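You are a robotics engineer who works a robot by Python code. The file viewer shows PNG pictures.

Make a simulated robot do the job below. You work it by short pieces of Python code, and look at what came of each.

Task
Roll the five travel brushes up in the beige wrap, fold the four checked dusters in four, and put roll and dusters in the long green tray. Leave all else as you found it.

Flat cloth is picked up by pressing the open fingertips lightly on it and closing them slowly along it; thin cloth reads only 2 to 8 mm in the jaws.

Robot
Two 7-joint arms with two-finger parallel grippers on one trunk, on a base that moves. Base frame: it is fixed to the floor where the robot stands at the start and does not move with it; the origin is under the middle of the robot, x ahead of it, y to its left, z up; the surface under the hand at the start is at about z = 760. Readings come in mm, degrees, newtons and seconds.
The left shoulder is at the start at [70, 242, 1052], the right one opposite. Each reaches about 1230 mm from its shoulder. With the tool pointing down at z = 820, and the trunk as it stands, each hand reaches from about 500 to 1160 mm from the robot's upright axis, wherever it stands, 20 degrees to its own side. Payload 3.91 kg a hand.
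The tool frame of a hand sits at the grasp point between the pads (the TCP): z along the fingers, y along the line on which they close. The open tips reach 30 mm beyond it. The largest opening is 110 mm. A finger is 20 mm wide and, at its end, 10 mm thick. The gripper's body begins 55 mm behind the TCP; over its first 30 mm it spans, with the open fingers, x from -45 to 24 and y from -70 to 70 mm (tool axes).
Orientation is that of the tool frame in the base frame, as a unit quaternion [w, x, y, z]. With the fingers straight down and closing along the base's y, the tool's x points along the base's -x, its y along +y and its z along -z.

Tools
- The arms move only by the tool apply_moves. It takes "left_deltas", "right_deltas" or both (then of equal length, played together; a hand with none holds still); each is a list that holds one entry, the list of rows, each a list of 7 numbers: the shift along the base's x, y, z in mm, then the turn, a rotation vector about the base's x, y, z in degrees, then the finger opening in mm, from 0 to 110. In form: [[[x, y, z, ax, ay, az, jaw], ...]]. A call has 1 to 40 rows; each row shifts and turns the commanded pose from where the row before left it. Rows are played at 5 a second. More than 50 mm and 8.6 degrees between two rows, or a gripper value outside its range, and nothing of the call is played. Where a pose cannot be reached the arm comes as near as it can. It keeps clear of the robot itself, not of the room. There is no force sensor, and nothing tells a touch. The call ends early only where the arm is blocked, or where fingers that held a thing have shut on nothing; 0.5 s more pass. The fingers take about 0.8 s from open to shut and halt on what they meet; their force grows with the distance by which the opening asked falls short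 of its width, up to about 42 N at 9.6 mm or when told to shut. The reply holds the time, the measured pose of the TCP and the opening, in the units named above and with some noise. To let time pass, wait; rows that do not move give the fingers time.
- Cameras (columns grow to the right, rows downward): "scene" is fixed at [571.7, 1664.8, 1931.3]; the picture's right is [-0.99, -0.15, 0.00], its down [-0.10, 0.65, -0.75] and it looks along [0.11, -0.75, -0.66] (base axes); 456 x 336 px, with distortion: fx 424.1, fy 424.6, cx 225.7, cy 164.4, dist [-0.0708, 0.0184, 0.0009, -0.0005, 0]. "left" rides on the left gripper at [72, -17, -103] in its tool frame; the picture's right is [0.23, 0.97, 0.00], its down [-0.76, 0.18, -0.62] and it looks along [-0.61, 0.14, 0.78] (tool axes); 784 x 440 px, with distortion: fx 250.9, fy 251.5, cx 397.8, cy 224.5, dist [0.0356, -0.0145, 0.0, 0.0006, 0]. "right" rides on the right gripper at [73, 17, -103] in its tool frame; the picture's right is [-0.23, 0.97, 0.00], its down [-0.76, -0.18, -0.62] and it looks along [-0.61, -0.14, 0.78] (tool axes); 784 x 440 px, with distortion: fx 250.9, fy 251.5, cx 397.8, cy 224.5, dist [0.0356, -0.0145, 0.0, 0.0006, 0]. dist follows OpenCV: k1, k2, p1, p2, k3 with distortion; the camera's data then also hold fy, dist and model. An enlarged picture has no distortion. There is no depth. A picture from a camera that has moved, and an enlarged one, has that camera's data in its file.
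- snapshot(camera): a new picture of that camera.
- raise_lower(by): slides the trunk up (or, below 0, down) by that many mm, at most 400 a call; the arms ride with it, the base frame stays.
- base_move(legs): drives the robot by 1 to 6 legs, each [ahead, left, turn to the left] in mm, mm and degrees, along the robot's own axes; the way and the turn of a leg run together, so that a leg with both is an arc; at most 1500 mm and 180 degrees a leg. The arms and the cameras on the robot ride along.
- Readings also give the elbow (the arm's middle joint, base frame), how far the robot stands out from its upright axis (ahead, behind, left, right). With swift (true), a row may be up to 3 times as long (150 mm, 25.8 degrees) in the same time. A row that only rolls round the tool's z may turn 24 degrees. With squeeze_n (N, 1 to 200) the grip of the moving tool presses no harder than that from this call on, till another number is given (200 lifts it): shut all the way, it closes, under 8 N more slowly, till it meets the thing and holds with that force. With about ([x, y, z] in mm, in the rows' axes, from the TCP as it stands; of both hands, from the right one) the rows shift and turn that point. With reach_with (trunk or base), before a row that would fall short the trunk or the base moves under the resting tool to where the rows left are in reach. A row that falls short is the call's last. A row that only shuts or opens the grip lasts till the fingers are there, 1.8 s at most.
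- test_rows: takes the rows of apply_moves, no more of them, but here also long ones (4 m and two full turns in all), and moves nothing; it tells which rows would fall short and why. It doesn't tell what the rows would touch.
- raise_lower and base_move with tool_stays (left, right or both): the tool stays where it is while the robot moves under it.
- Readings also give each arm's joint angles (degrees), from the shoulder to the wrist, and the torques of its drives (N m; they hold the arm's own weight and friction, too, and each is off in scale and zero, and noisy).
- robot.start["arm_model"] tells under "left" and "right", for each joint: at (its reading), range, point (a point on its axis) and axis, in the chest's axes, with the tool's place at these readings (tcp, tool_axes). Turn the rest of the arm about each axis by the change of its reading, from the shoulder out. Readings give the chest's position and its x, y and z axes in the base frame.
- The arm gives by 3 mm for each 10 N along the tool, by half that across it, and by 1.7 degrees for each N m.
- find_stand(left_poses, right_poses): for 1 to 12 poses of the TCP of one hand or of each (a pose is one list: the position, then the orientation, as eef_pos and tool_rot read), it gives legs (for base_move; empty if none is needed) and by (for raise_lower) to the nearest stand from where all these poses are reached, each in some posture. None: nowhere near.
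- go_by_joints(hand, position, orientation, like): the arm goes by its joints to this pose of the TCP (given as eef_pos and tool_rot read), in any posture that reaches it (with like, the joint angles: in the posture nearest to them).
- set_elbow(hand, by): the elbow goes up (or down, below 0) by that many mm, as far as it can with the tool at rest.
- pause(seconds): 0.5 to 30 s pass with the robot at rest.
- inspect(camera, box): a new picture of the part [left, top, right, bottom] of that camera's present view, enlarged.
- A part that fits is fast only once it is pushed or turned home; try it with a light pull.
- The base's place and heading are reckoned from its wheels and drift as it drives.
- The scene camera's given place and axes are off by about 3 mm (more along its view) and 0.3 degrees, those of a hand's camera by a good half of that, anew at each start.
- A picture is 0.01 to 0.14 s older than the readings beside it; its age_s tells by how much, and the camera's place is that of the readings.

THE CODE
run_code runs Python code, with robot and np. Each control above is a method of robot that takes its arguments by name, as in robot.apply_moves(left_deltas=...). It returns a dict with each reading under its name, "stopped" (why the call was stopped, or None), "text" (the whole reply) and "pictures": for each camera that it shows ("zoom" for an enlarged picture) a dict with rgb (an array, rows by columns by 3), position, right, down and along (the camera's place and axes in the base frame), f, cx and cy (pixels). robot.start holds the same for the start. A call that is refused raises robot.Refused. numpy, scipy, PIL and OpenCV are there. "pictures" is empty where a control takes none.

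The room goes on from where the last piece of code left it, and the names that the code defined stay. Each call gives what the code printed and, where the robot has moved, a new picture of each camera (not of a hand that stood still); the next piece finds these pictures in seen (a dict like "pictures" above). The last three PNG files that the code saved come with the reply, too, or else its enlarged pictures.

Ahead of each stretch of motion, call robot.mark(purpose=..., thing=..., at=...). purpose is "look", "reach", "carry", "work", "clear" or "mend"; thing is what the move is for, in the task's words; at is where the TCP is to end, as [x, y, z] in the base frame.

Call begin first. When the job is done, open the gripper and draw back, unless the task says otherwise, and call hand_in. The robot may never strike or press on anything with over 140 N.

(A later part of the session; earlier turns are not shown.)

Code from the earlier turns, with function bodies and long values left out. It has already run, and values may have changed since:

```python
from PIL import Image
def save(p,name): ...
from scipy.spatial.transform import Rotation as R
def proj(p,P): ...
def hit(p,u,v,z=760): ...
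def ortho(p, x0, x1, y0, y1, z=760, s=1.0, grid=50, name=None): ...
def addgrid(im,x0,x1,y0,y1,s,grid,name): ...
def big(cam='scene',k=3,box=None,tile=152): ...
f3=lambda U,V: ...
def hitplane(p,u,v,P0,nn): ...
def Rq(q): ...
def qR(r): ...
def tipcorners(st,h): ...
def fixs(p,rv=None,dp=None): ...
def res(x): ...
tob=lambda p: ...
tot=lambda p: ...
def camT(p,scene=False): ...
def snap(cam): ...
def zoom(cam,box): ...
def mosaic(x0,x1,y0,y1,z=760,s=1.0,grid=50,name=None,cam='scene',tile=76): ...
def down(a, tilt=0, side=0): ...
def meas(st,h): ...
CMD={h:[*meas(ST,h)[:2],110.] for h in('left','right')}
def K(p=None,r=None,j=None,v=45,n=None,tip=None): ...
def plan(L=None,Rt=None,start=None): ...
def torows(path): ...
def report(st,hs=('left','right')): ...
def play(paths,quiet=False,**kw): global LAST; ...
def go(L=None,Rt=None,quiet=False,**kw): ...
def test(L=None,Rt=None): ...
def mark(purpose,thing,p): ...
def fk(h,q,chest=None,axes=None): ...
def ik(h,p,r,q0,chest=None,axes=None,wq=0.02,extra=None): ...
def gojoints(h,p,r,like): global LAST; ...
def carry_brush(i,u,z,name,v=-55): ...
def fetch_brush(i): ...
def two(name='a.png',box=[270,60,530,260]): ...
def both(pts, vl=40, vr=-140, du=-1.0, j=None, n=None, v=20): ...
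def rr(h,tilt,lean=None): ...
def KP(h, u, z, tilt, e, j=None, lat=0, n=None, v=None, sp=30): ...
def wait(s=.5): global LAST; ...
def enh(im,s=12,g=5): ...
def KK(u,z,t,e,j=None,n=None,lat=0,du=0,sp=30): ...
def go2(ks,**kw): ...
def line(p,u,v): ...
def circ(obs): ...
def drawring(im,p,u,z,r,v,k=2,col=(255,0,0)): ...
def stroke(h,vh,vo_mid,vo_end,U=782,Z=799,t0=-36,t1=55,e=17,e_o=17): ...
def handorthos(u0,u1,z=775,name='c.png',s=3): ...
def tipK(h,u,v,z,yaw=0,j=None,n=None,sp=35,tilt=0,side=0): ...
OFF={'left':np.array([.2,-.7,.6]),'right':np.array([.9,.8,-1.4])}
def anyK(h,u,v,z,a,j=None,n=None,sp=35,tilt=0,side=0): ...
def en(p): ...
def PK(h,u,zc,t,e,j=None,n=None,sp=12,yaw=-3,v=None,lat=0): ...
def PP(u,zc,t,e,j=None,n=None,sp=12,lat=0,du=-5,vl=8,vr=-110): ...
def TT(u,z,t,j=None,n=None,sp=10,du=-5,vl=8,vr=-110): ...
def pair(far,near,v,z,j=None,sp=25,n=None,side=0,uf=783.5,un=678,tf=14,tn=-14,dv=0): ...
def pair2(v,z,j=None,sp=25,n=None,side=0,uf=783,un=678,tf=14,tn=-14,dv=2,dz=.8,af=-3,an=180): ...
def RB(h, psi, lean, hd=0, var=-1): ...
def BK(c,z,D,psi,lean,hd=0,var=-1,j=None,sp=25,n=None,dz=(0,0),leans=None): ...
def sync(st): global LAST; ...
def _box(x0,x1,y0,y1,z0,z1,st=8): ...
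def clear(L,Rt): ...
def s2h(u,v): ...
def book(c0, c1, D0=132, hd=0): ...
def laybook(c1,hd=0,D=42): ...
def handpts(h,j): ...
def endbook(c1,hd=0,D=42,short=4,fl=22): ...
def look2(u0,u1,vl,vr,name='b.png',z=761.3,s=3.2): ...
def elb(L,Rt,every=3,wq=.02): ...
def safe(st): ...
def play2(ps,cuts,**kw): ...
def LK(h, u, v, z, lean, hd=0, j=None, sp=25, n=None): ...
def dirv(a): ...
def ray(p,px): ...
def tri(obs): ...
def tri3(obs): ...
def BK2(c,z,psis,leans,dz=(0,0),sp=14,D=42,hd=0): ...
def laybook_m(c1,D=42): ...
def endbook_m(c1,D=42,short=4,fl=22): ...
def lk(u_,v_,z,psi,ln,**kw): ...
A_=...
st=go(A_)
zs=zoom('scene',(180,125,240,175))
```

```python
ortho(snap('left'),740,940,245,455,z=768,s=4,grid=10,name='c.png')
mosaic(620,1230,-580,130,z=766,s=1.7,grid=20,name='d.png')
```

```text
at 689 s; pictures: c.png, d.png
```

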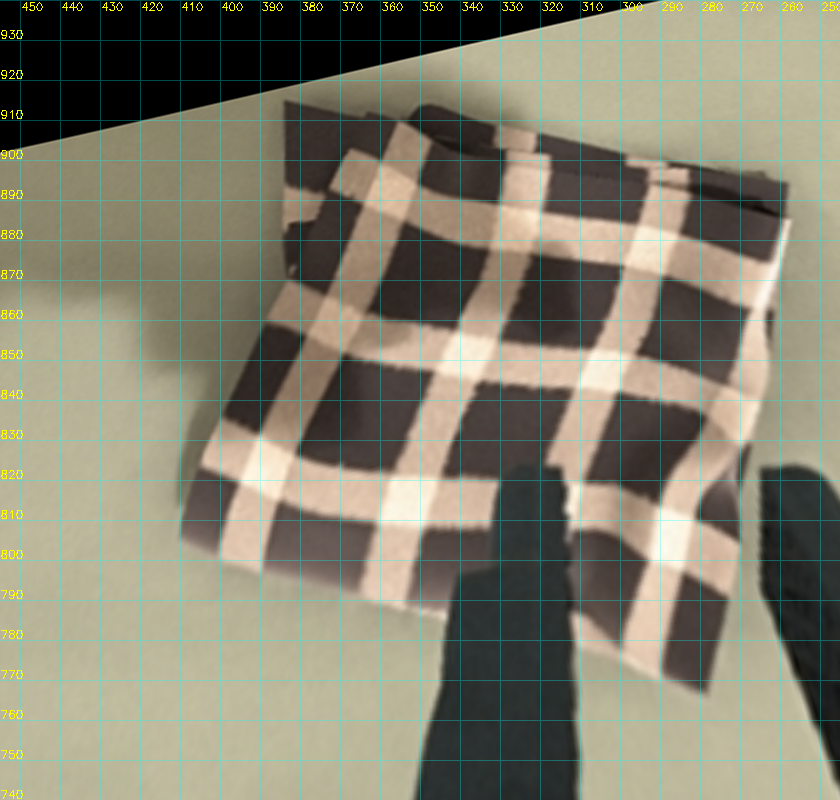

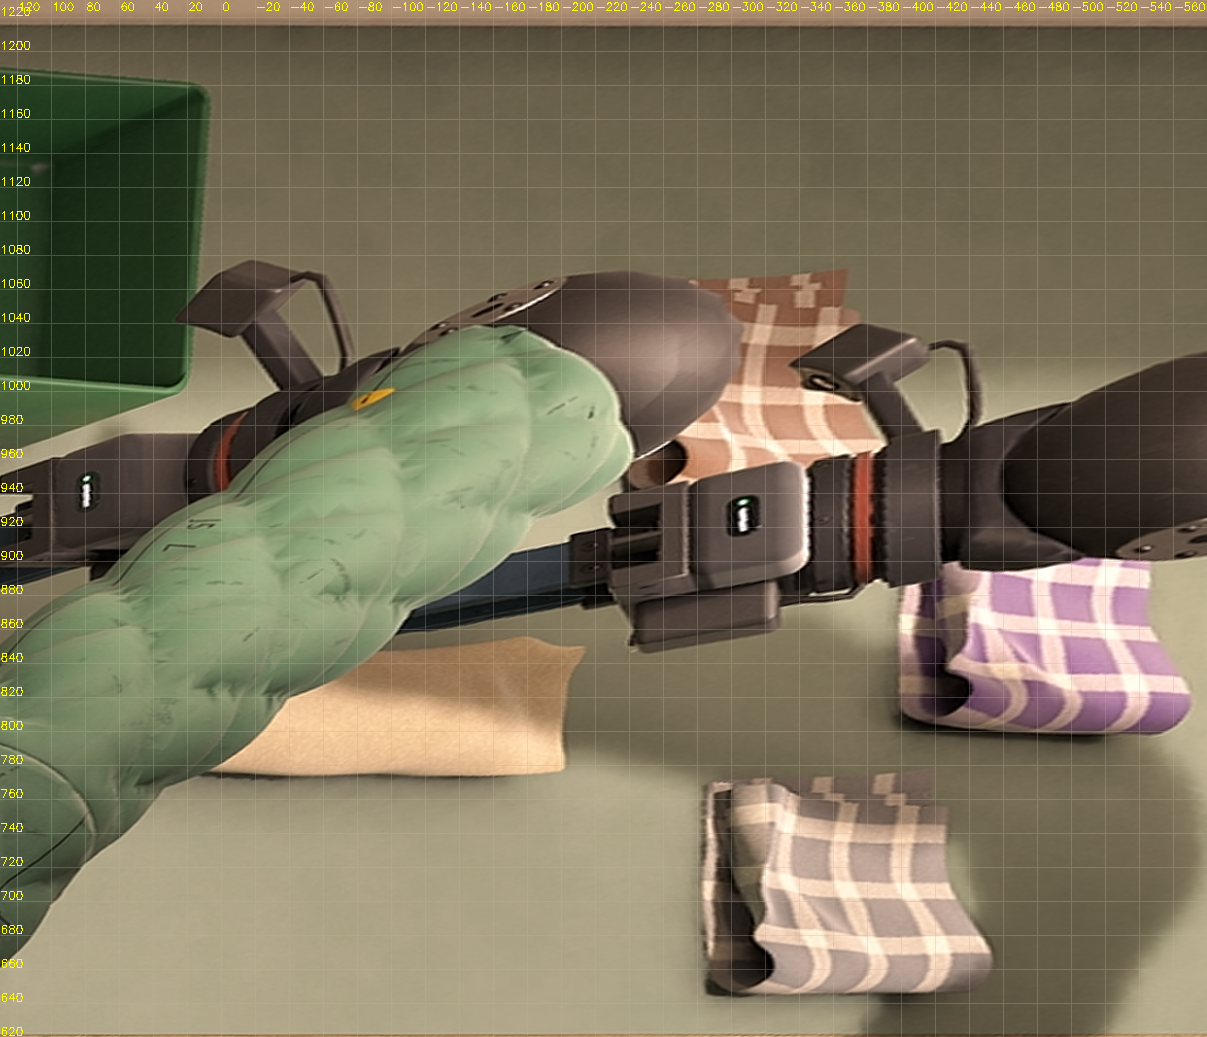

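```python
OFF['left']=np.array([.4,-2.5,-.5])
mark('reach','black duster',(838,279,822))
st=go([LK('left',838,281,792,-4.5,hd=-8.6,j=36,sp=20)]); safe(st)
ortho(snap('left'),760,920,230,340,z=764,s=6,grid=10,name='c.png')
Image.fromarray(zoom('right',(190,60,330,180))['rgb']).resize((1176,664),Image.LANCZOS).save('d.png')
Image.fromarray(zoom('left',(310,30,530,260))['rgb']).resize((1176,664),Image.LANCZOS).save('e.png')
```

```text
t 690.2 rows 3
left at [837.7 278.6 822.5] err [-0.3  2.4  1.1] rot err [-0.  -0.1 -0.1] w 36.7 elbow [ 544.  673. 1068.] q [102, 56, -103, 117, 91, -87, -129]
at 690 s; pictures: scene, left, c.png, d.png, e.png
```

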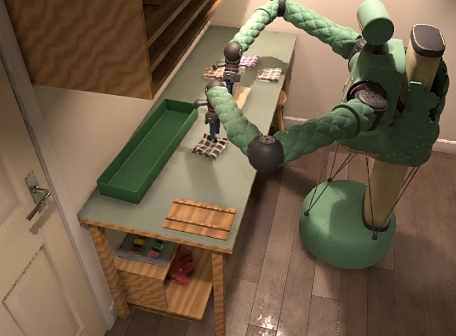

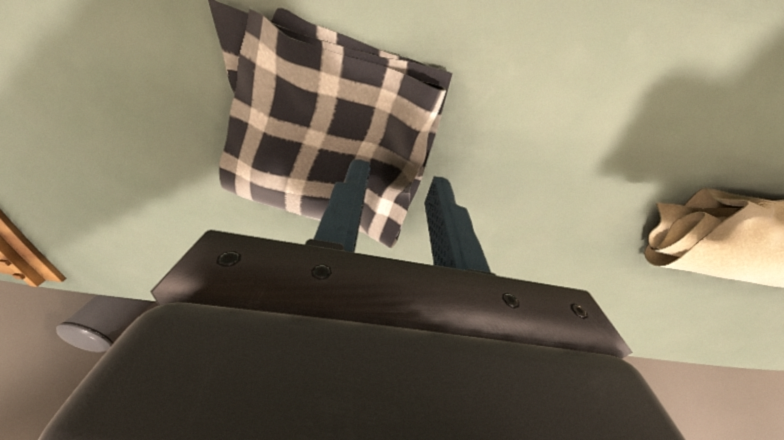

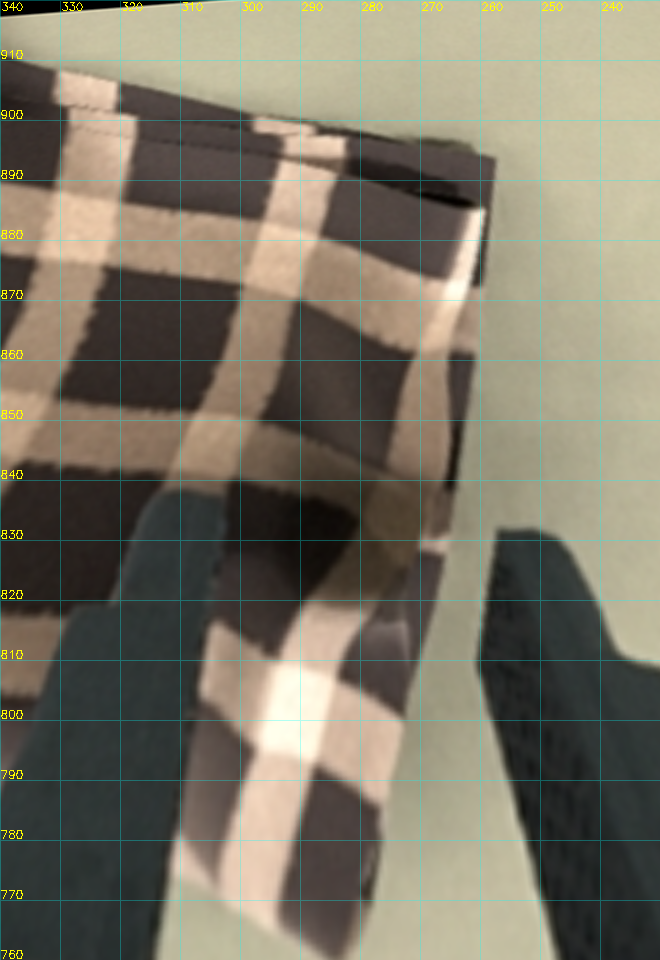

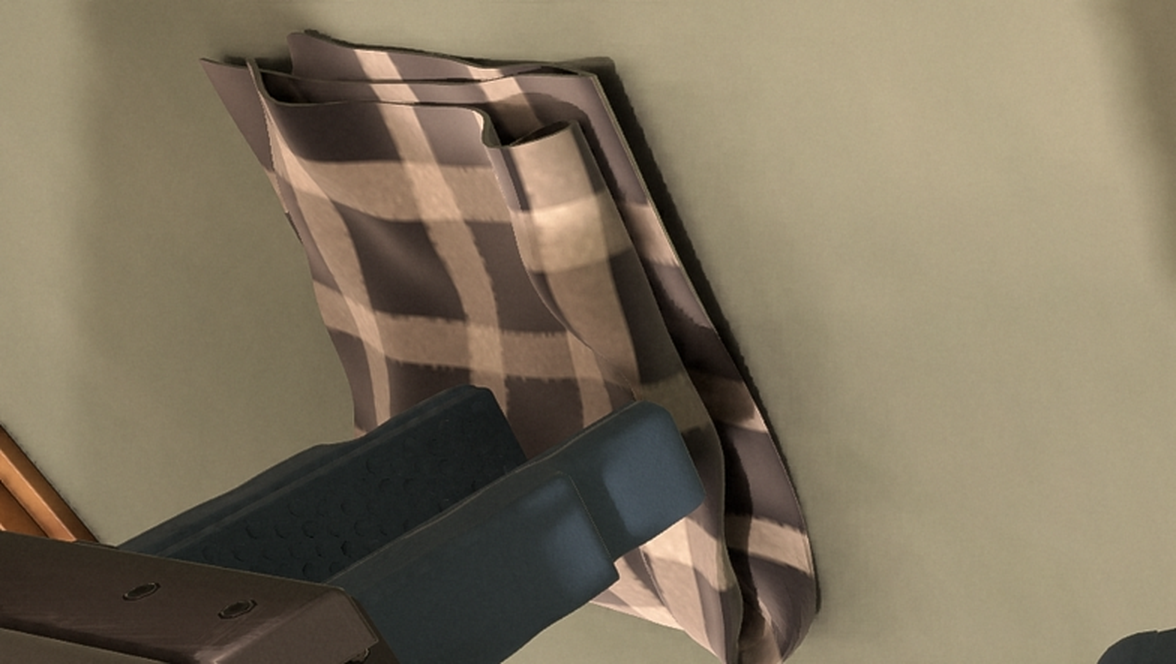

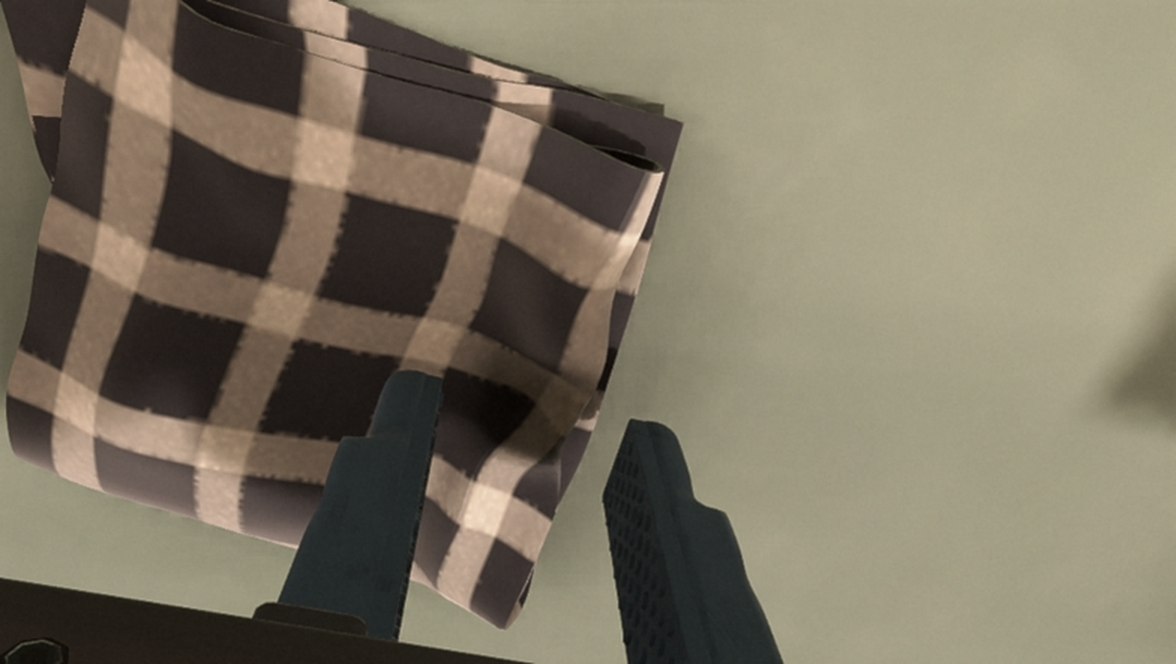

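```python
mark('reach','black duster',(838,278,791))
st=go([LK('left',838,279.5,760.6,-4.5,hd=-8.6,j=36,sp=11)])
Image.fromarray(zoom('left',(310,60,500,240))['rgb']).save('c.png')
CMD['left'][2]=34
st=go([LK('left',840,293,760.8,-5.5,hd=-8.6,j=2,n=8)])
Image.fromarray(zoom('left',(310,60,500,240))['rgb']).save('e.png')
Image.fromarray(zoom('right',(190,60,330,180))['rgb']).save('d.png')
```

```text
t 691.1 rows 3
left at [837.6 277.5 791.9] err [-0.4  2.8  1.9] rot err [-0.1 -0.  -0.1] w 36.7 elbow [ 547.  672. 1054.] q [100, 56, -104, 117, 89, -86, -128]
t 693.2 rows 8
left at [839.5 289.9 792.5] err [-0.4  2.2  2.3] rot err [-0.2  0.1 -0. ] w 6.8 elbow [ 542.  677. 1053.] q [100, 56, -104, 117, 88, -86, -129]
at 693 s; pictures: scene, left, c.png, e.png, d.png
```

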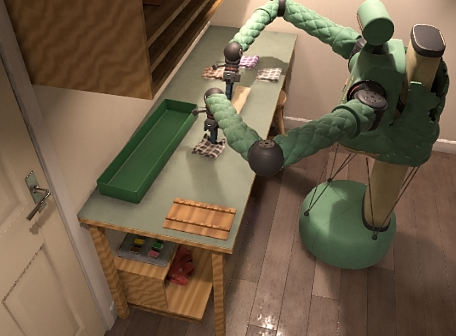

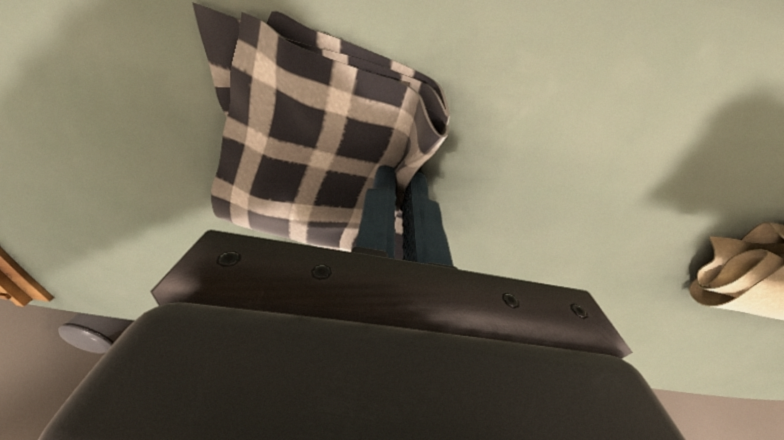

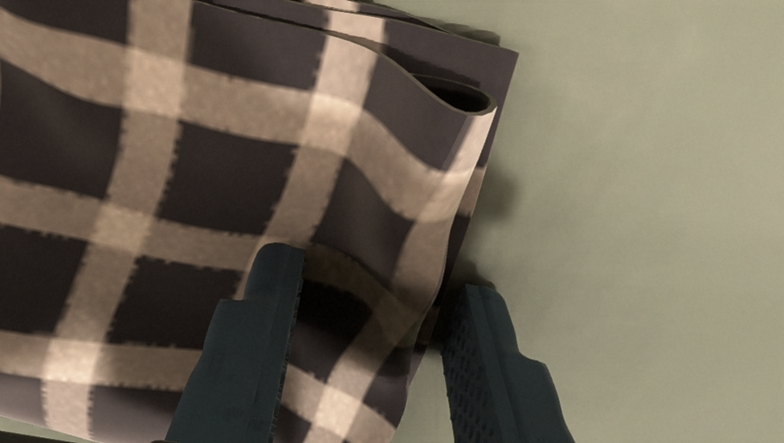

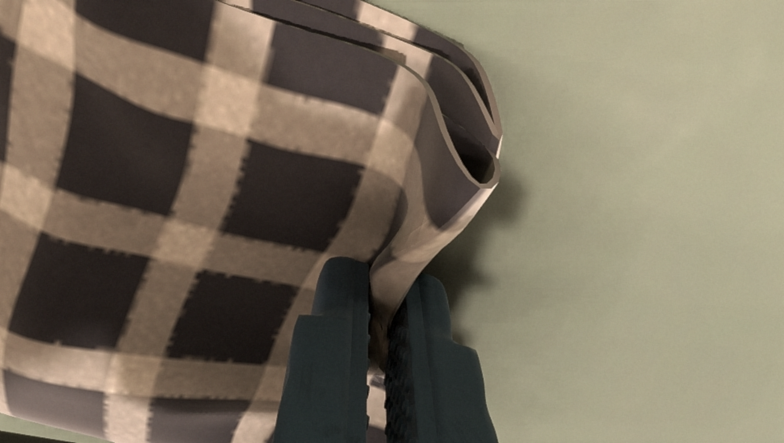

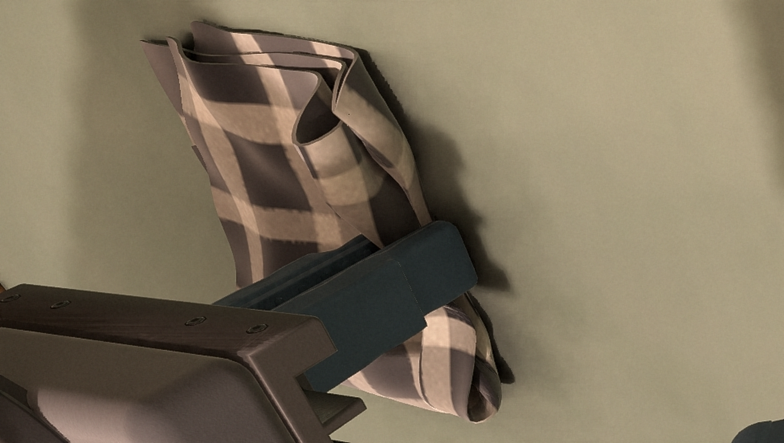

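```python
TR0=np.array([1059.,113.5]); TYAW=-4.36
def trp(s,t=0):
    w=np.array([-np.sin(np.radians(TYAW)),np.cos(np.radians(TYAW))]); n=np.array([w[1],-w[0]]); return TR0+w*s+n*t
def TK(s,t,z,lean,flip=0,j=None,sp=25,n=None,h='left',tilt=0):
    q=trp(s,t); r=R.from_euler('y',tilt,degrees=True)*RB(h,90,lean if h=='left' else -lean,TYAW)*R.from_euler('z',180*flip,degrees=True)
    return K(tip=np.array([q[0],q[1],z])+OFF[h],r=r,j=j,v=sp,n=n)
L_=[LK('left',843,305,800,-6,hd=-8,sp=16),LK('left',855,335,880,-4,hd=-7,sp=26),LK('left',905,330,946,0,hd=-6,sp=28),TK(190,4,950,0,sp=28)]
test(L_,[K()]); clear(L_,[K()]); elb(L_,None,every=4)
mark('carry','black duster',(*trp(190,4),980))
ps=plan(L_); print([p[0].round().tolist() for p in ps['left']])
```

```text
16 every row is in reach
gap [113, 117, 118, 122, 134, 149, 159, 163, 171, 180, 182, 183, 187, 196, 209, 222, 233]
low [759, 771, 786, 804, 825, 838, 838, 838, 838, 838, 838, 838, 838, 838, 838, 838, 838]
left 0 [840. 288. 790.] elbow [ 546.  671. 1051.] wrist [837. 270. 979.] [99, 56, -104, 116, 88, -86, -130] 0.0
left 4 [846. 312. 856.] elbow [ 527.  682. 1073.] wrist [ 843.  294. 1045.] [103, 58, -102, 114, 93, -90, -133] 0.0
left 8 [878. 329. 955.] elbow [ 526.  677. 1103.] wrist [ 877.  323. 1145.] [108, 57, -98, 107, 100, -95, -137] 0.0
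left 12 [975. 318. 978.] elbow [ 584.  626. 1116.] wrist [ 975.  318. 1168.] [107, 49, -97, 92, 101, -95, -143] 0.0
left 16 [1078.  300.  979.] elbow [ 649.  553. 1119.] wrist [1078.  300. 1169.] [105, 39, -97, 74, 101, -95, -150] 0.0
[[840.0, 288.0, 790.0], [841.0, 291.0, 802.0], [842.0, 296.0, 817.0], [843.0, 301.0, 835.0], [846.0, 312.0, 856.0], [849.0, 323.0, 880.0], [854.0, 330.0, 904.0], [862.0, 330.0, 928.0], [878.0, 329.0, 955.0], [898.0, 328.0, 973.0], [919.0, 326.0, 976.0], [945.0, 323.0, 977.0], [975.0, 318.0, 978.0], [1006.0, 313.0, 978.0], [1035.0, 308.0, 979.0], [1060.0, 303.0, 979.0], [1078.0, 300.0, 979.0]]
at 693 s; pictures: scene
```

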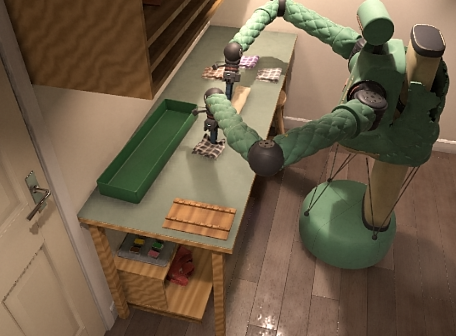

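```python
st=play({'left':ps['left'][:10]}); safe(st)
Image.fromarray(zoom('scene',(165,95,235,165))['rgb']).resize((912,668),Image.LANCZOS).save('e.png')
Image.fromarray(snap('right')['rgb']).save('d.png')
```

```text
t 695.5 rows 9
left at [897.2 331.3 973.8] err [-0.5  3.3  0.6] rot err [-0.3  0.2 -0.2] w 6.1 elbow [ 530.  675. 1113.] q [110, 56, -97, 105, 102, -96, -138]
at 696 s; pictures: scene, left, e.png, d.png
```

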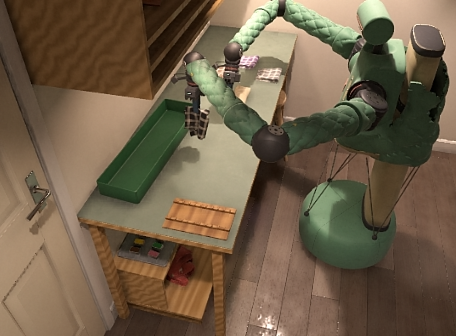

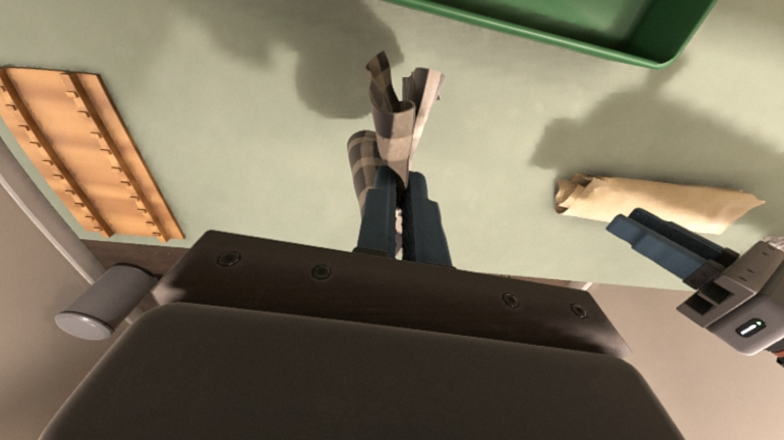

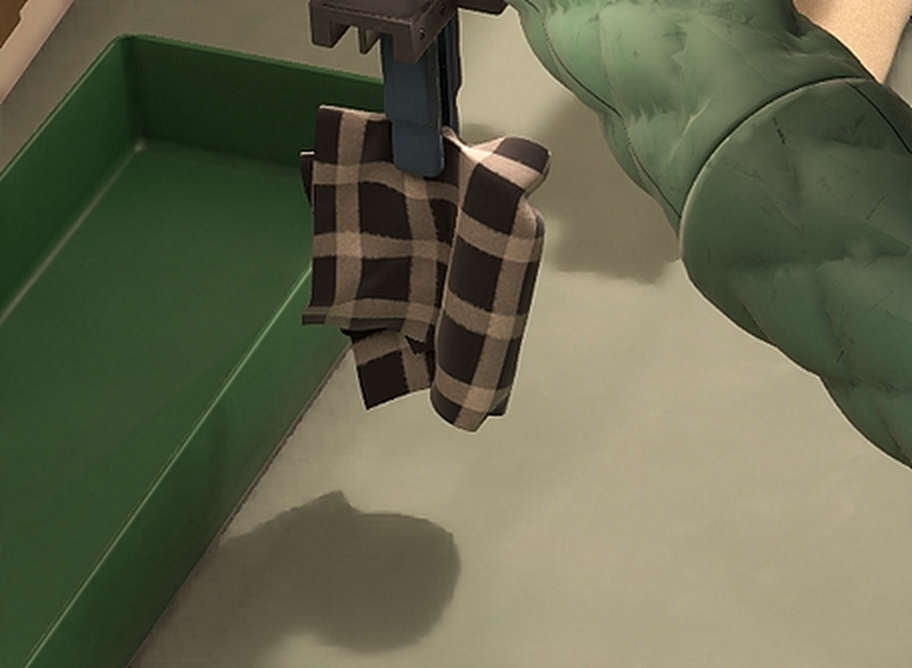

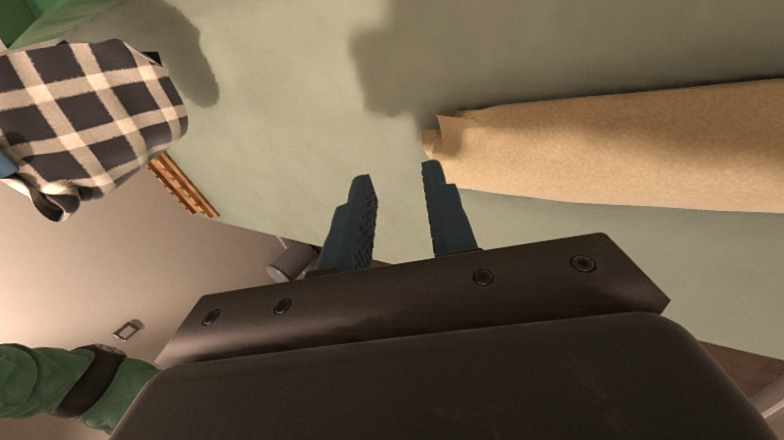

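```python
ortho(snap('left'),940,1060,90,330,z=828,s=4,grid=10,name='c.png')
st=go([LK('left',960,322,958,0,hd=-5,sp=25),TK(195,2,955,0,sp=28)]); safe(st)
ortho(snap('left'),960,1200,80,420,z=828,s=3,grid=10,name='d.png')
Image.fromarray(zoom('scene',(130,85,210,165))['rgb']).resize((912,668),Image.LANCZOS).save('e.png')
```

```text
t 699.7 rows 7
left at [1076.9  307.3  985.2] err [0.6 2.  0.7] rot err [-0.3 -0.2 -0.2] w 6.1 elbow [ 639.  566. 1125.] q [106, 40, -97, 76, 101, -95, -149]
at 700 s; pictures: scene, left, c.png, d.png, e.png
```

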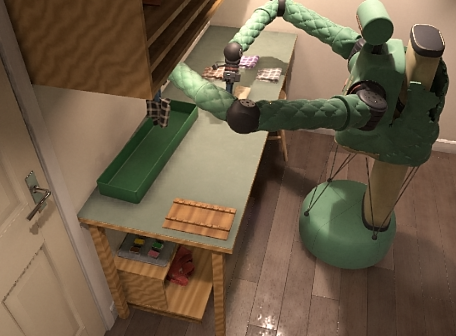

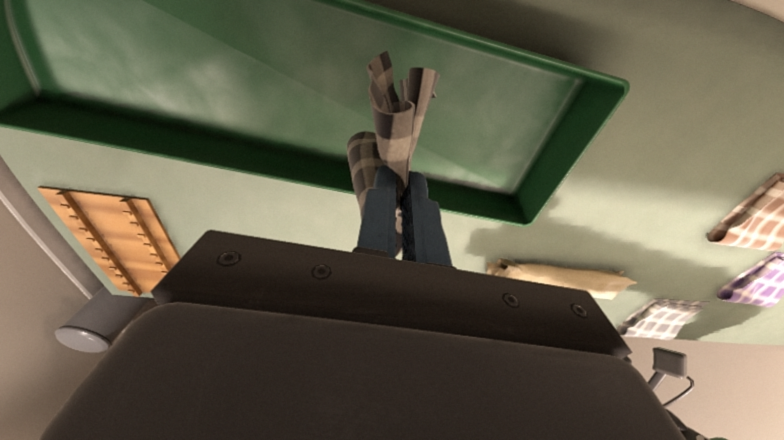

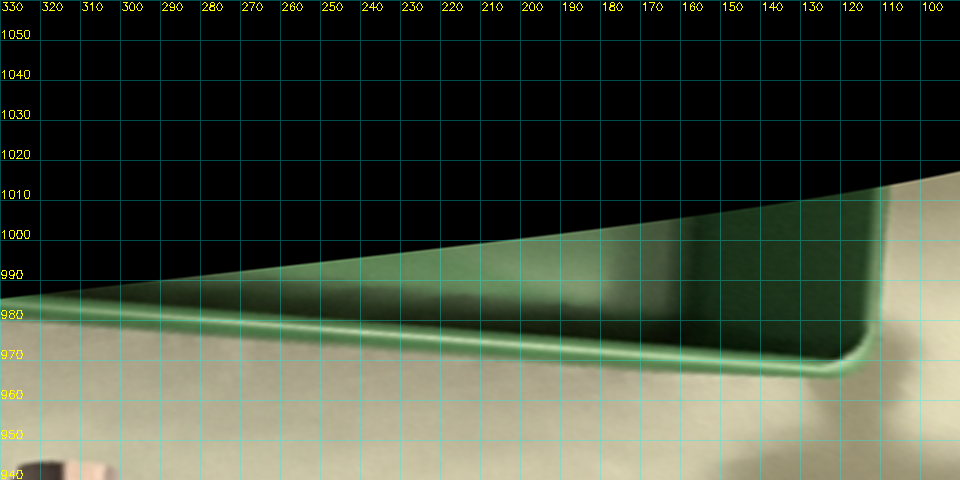

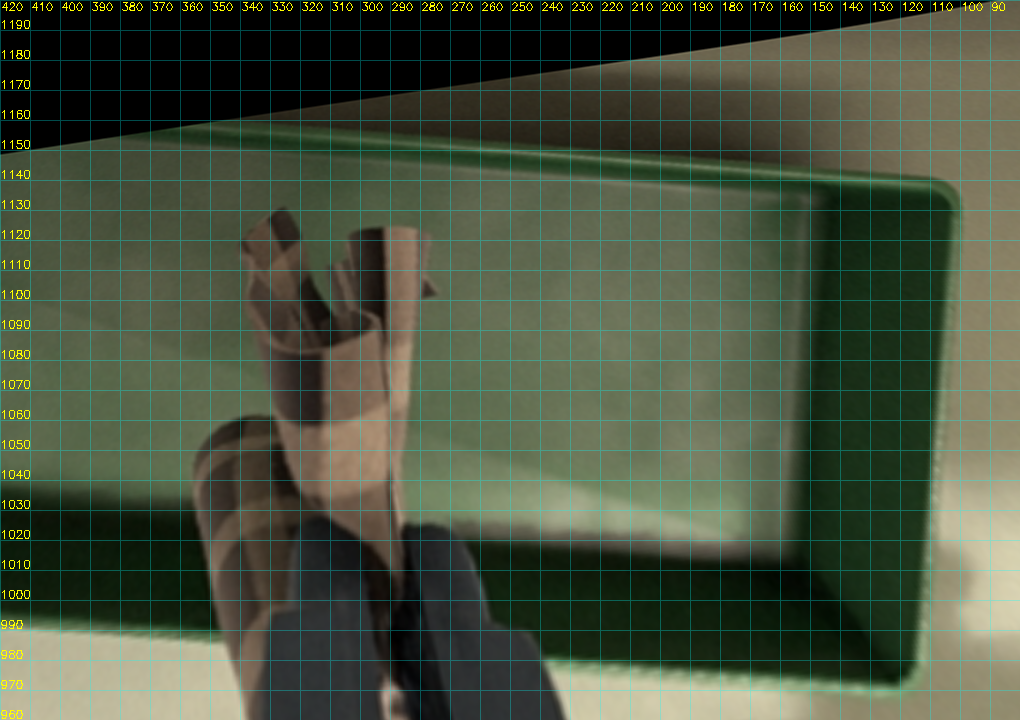

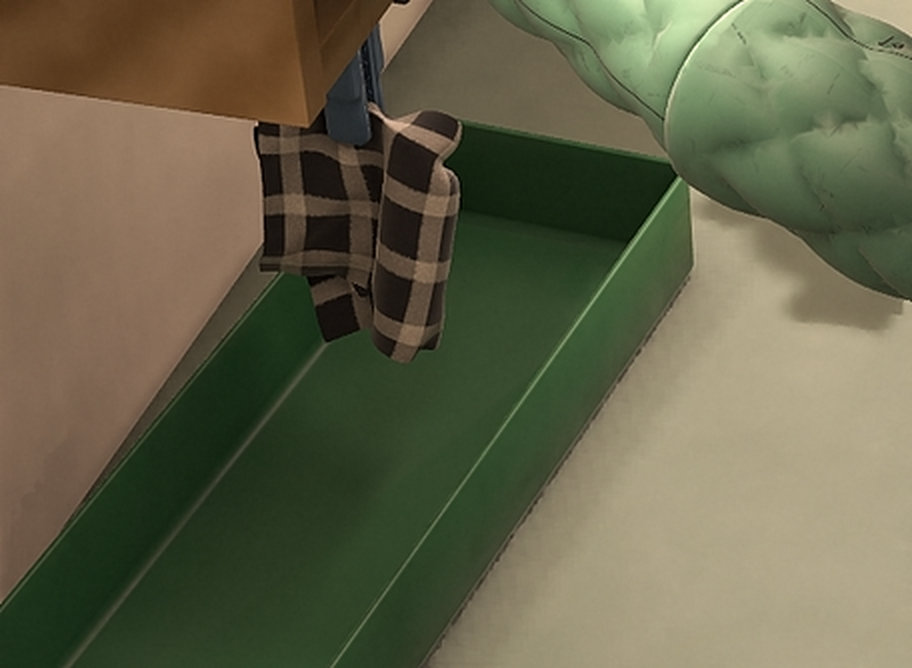

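```python
TR0=np.array([1053.5,110.])
def layks(s_end,sg,t=5,lend=12,z0=0,drag=42,flip=0):
    # s_end: where the tips end; sg: +1 lays toward +s
    tab=[(100+drag,905,4,22),(100+drag-3,870,6,16),(107+drag*.1,857,12,18),(66,832,20,20),(27,800,20,18),(0,773,lend,12)]
    return [TK(s_end-sg*d,t,z+z0,sg*l,flip=flip,sp=sp) for d,z,l,sp in tab]
L_=layks(50,-1); test(L_,[K()]); clear(L_,[K()]); elb(L_,None,every=5)
mark('carry','black duster',(*trp(44,5),802))
st=go(L_); safe(st)
Image.fromarray(zoom('scene',(140,90,210,150))['rgb']).resize((912,668),Image.LANCZOS).save('e.png')
ortho(snap('left'),950,1170,90,320,z=770,s=3.5,grid=10,name='d.png')
```

```text
15 every row is in reach
gap [237, 226, 216, 211, 209, 203, 188, 172, 150, 131, 119, 111, 100, 97, 96, 97]
low [838, 838, 838, 838, 838, 838, 838, 838, 838, 830, 820, 808, 797, 786, 777, 770]
left 0 [1076.  305.  984.] elbow [ 647.  557. 1121.] wrist [1076.  305. 1174.] [106, 39, -97, 75, 101, -95, -150] 0.0
left 5 [1073.  289.  896.] elbow [ 659.  548. 1096.] wrist [1071.  264. 1084.] [102, 38, -102, 79, 94, -92, -146] 0.0
left 10 [1066.  201.  852.] elbow [ 701.  477. 1098.] wrist [1061.  136. 1030.] [102, 29, -107, 80, 88, -95, -136] 0.0
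left 15 [1062.  151.  802.] elbow [ 712.  464. 1062.] wrist [1059.  111.  988.] [98, 28, -104, 80, 90, -89, -134] 0.0
t 705.4 rows 15
left at [1062.3  153.4  803.4] err [0.1 2.6 1.6] rot err [-0.   0.1 -0.1] w 3.4 elbow [ 707.  473. 1070.] q [98, 28, -104, 81, 90, -90, -133]
at 705 s; pictures: scene, left, e.png, d.png
```

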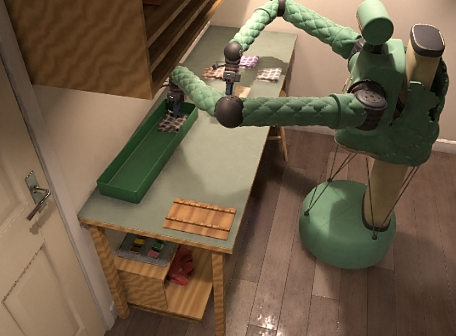

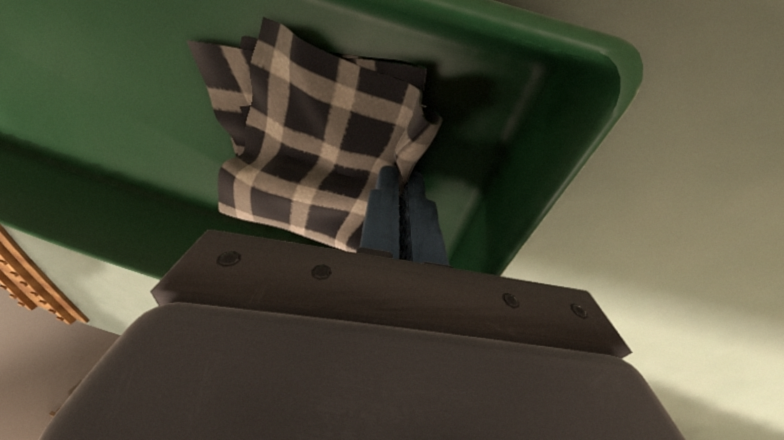

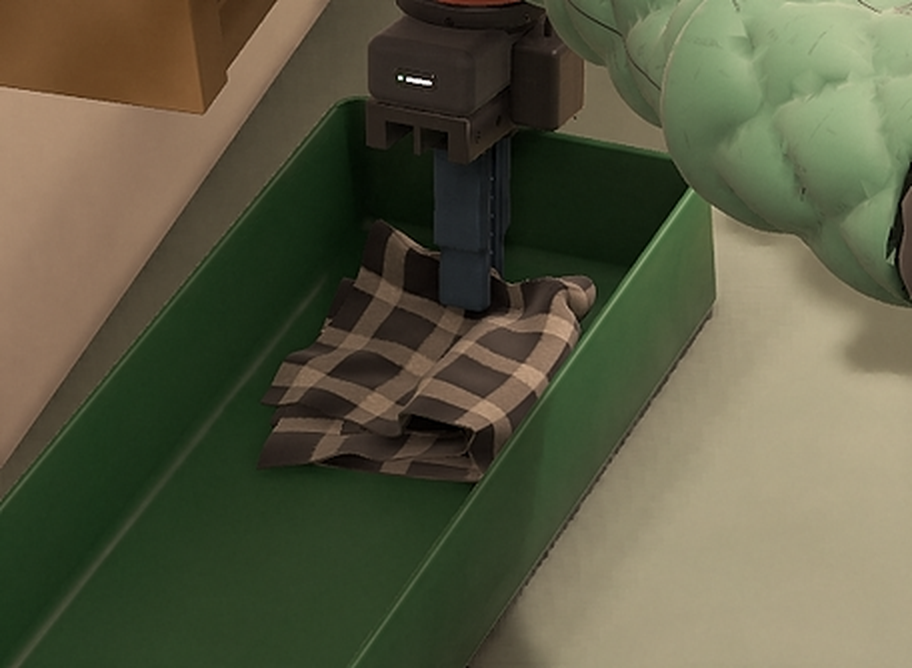

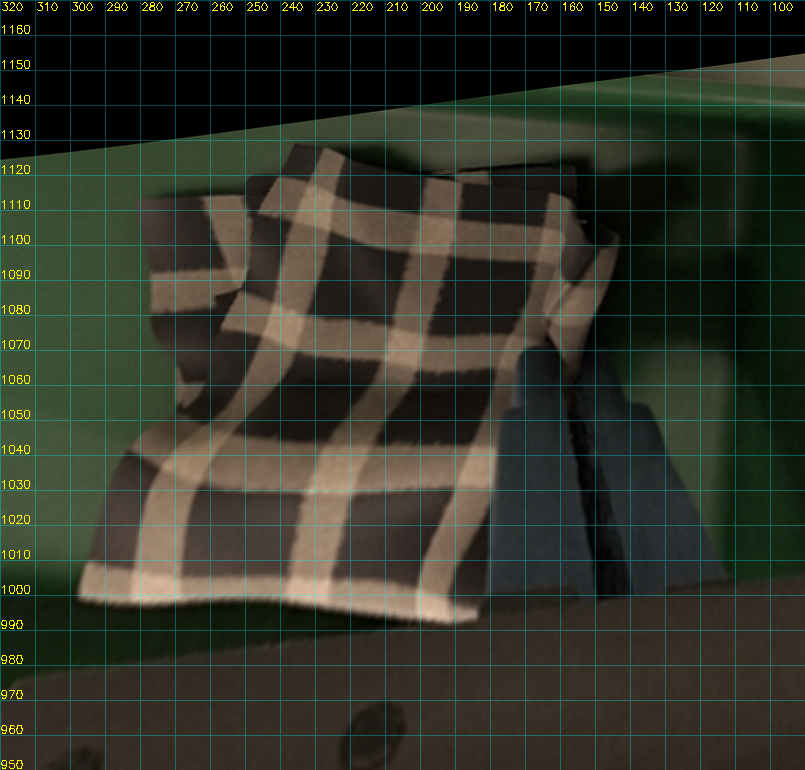

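```python
mark('clear','black duster',(*trp(45,5),880))
st=go([TK(37,5,771,-7,sp=8),TK(39,5,774,-6,j=17,n=3),TK(38,5,800,-4,j=20,sp=13),TK(45,5,850,0,j=30,sp=25)]); safe(st)
Image.fromarray(zoom('scene',(140,90,210,150))['rgb']).resize((912,668),Image.LANCZOS).save('e.png')
ortho(snap('left'),950,1170,90,320,z=770,s=3.5,grid=10,name='d.png')
```

```text
t 707.7 rows 9
left at [1062.4  154.6  880.3] err [0.1 2.6 0.8] rot err [-0.2  0.1 -0.1] w 29.9 elbow [ 690.  501. 1081.] q [100, 32, -97, 81, 98, -89, -136]
at 708 s; pictures: scene, left, e.png, d.png
```

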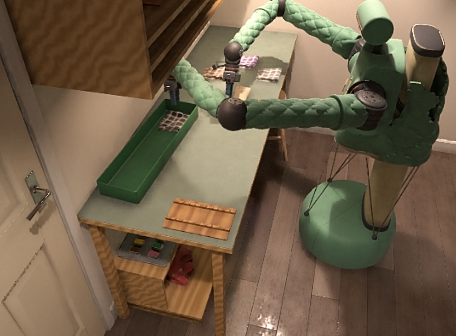

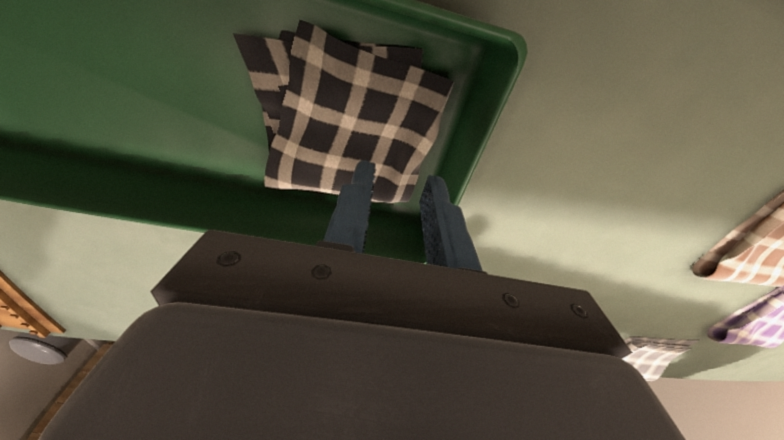

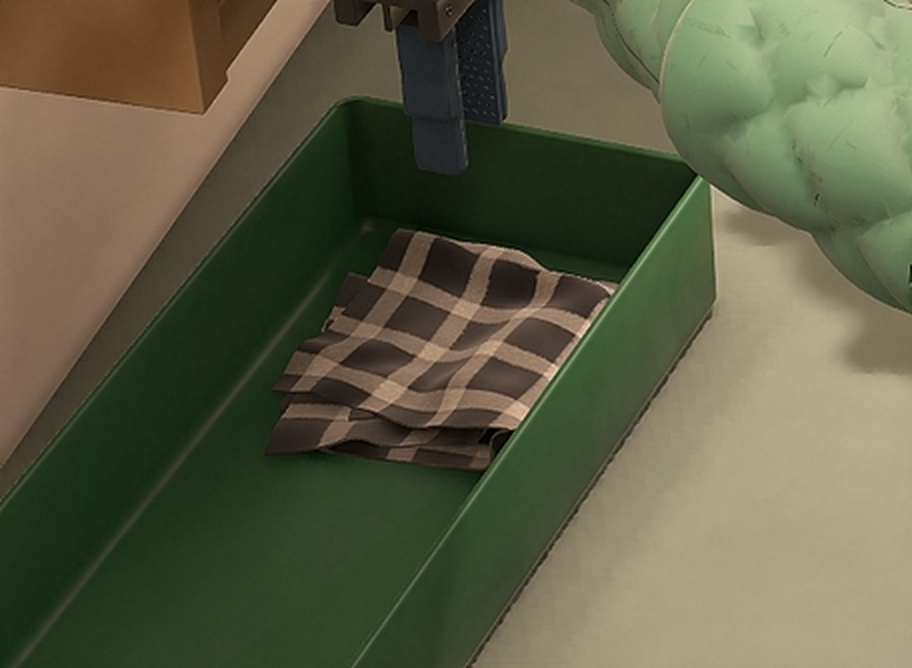

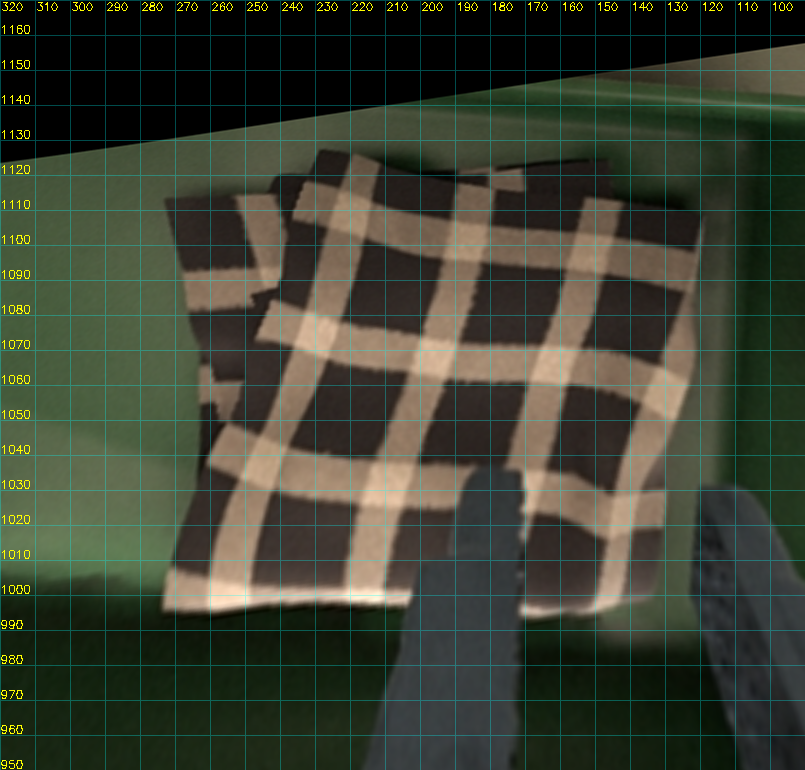

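```python
def tk(u_,v_,z,j=None,sp=20,n=None,tilt=-6,hd=-4):
    return K(tip=np.array([u_,v_,z])+OFF['left'],r=R.from_euler('y',tilt,degrees=True)*RB('left',90,0,hd),j=j,v=sp,n=n)
mark('mend','black duster',(1100,232,796))
st=go([tk(1100,196,800,j=0,sp=22),tk(1104,203,766,sp=10)]); safe(st)
Image.fromarray(zoom('left',(230,20,520,250))['rgb']).save('c.png')
```

```text
t 709.5 rows 7
left at [1101.2  203.   798.6] err [-0.1  2.5  3.3] rot err [-0.2  0.1 -0. ] w 0.0 elbow [ 685.  518. 1043.] q [95, 34, -100, 78, 91, -80, -140]
at 709 s; pictures: scene, left, c.png
```

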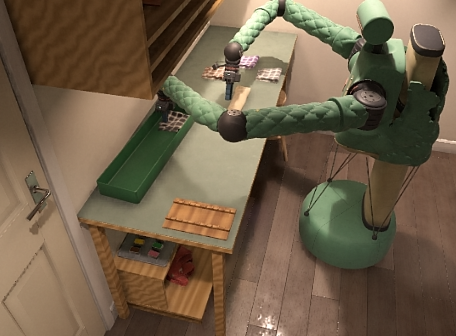

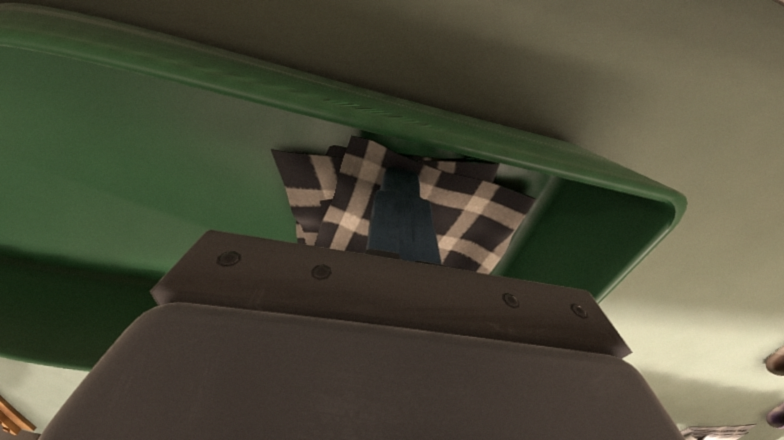

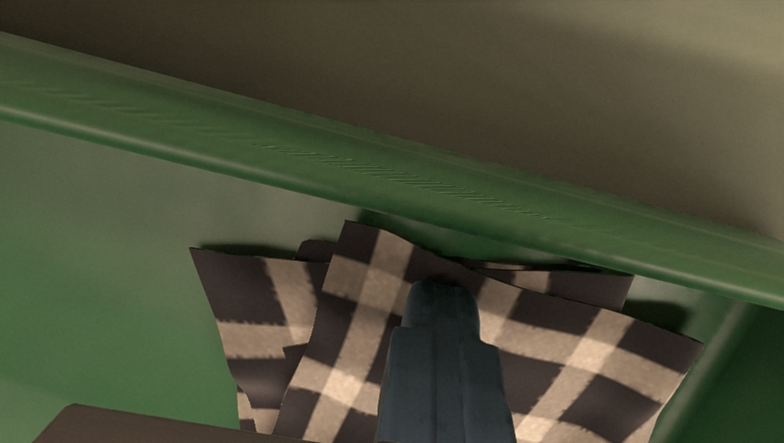

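```python
st=go([tk(1102,216,767,sp=7,hd=0),tk(1099,232,767,sp=7,hd=5),tk(1097,233,790,sp=12,hd=5),tk(1070,200,852,sp=25,hd=-3,tilt=0,j=20)]); safe(st)
Image.fromarray(zoom('scene',(140,90,210,150))['rgb']).resize((912,668),Image.LANCZOS).save('e.png')
ortho(snap('left'),950,1170,90,320,z=770,s=3.5,grid=10,name='d.png')
```

```text
t 712.3 rows 10
left at [1070.4  200.7  881.6] err [-0.   3.2  0.1] rot err [-0.2  0.1 -0.1] w 20.1 elbow [ 677.  524. 1080.] q [100, 34, -97, 80, 98, -89, -139]
at 712 s; pictures: scene, left, e.png, d.png
```

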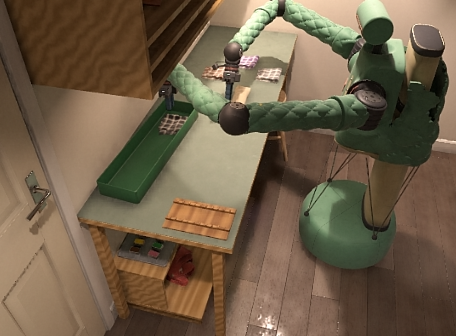

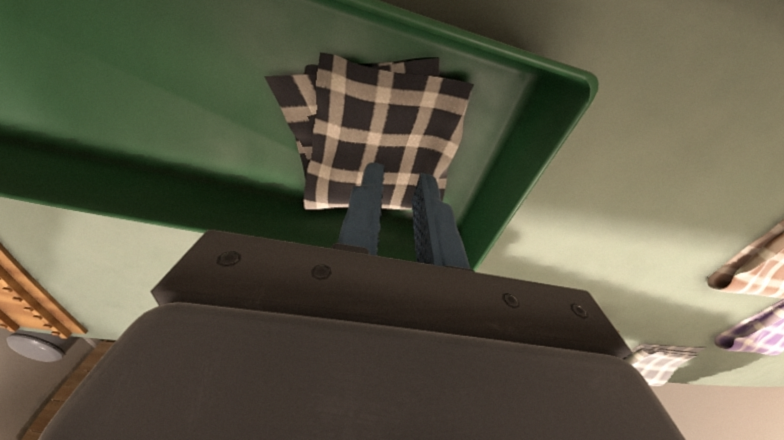

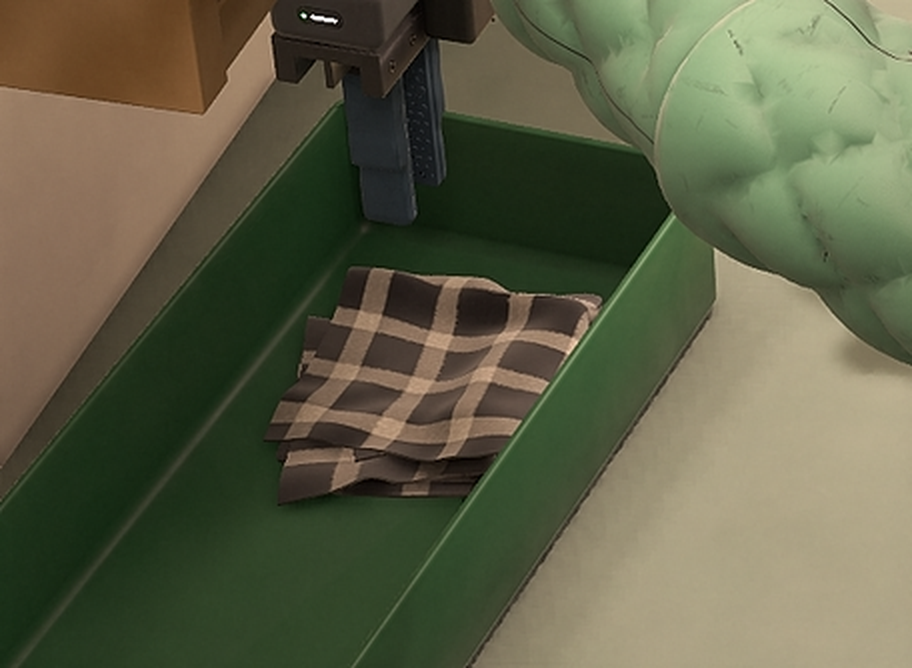

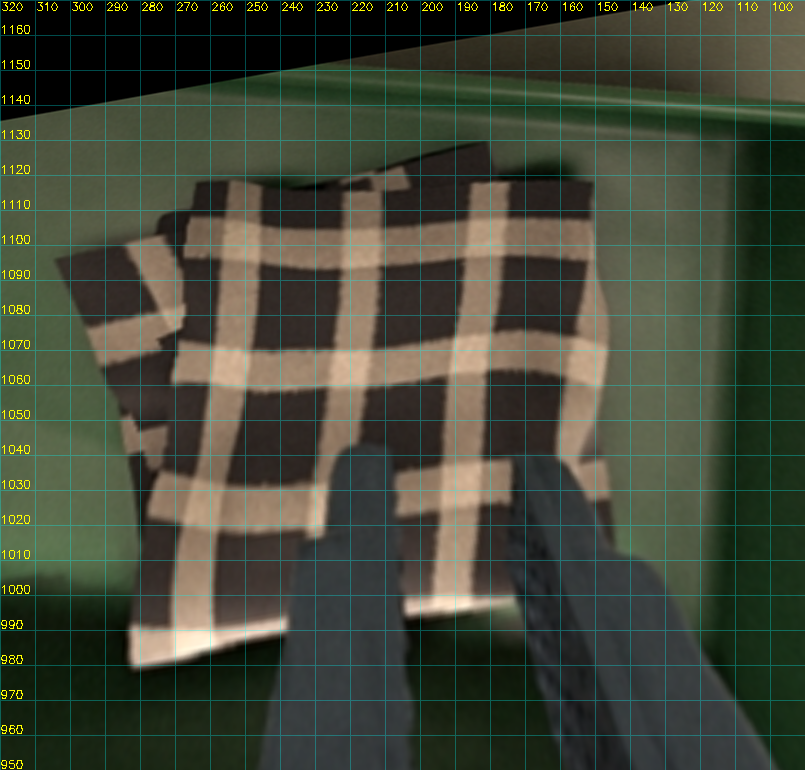

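```python
def tk2(u_,v_,z,hd,j=None,sp=20,n=None,tilt=-2.5,lean=2):
    return K(tip=np.array([u_,v_,z])+OFF['left'],r=R.from_euler('y',tilt,degrees=True)*RB('left',90,lean,hd),j=j,v=sp,n=n)
mark('mend','black duster',(1100,236,795))
st=go([tk2(1086,280,810,6,j=0,sp=28),tk2(1089,293,785,8,sp=14),tk2(1089,293,764,8,sp=9)])
Image.fromarray(zoom('left',(290,60,580,260))['rgb']).save('c.png')
st=go([tk2(1099,257,764,-3,sp=9)])
ortho(snap('left'),950,1170,90,320,z=770,s=3.5,grid=10,name='d.png')
```

```text
t 714.3 rows 8
left at [1087.9  295.2  797. ] err [0.  3.7 3.6] rot err [-0.2 -0.  -0.4] w 0.0 elbow [ 649.  572. 1039.] q [95, 41, -99, 79, 94, -81, -135]
t 715.8 rows 5
left at [1098.5  259.8  797.1] err [0.4 4.3 3.6] rot err [-0.  -0.1 -0. ] w 0.0 elbow [ 668.  546. 1036.] q [94, 37, -98, 77, 94, -82, -145]
at 716 s; pictures: scene, left, c.png, d.png
```

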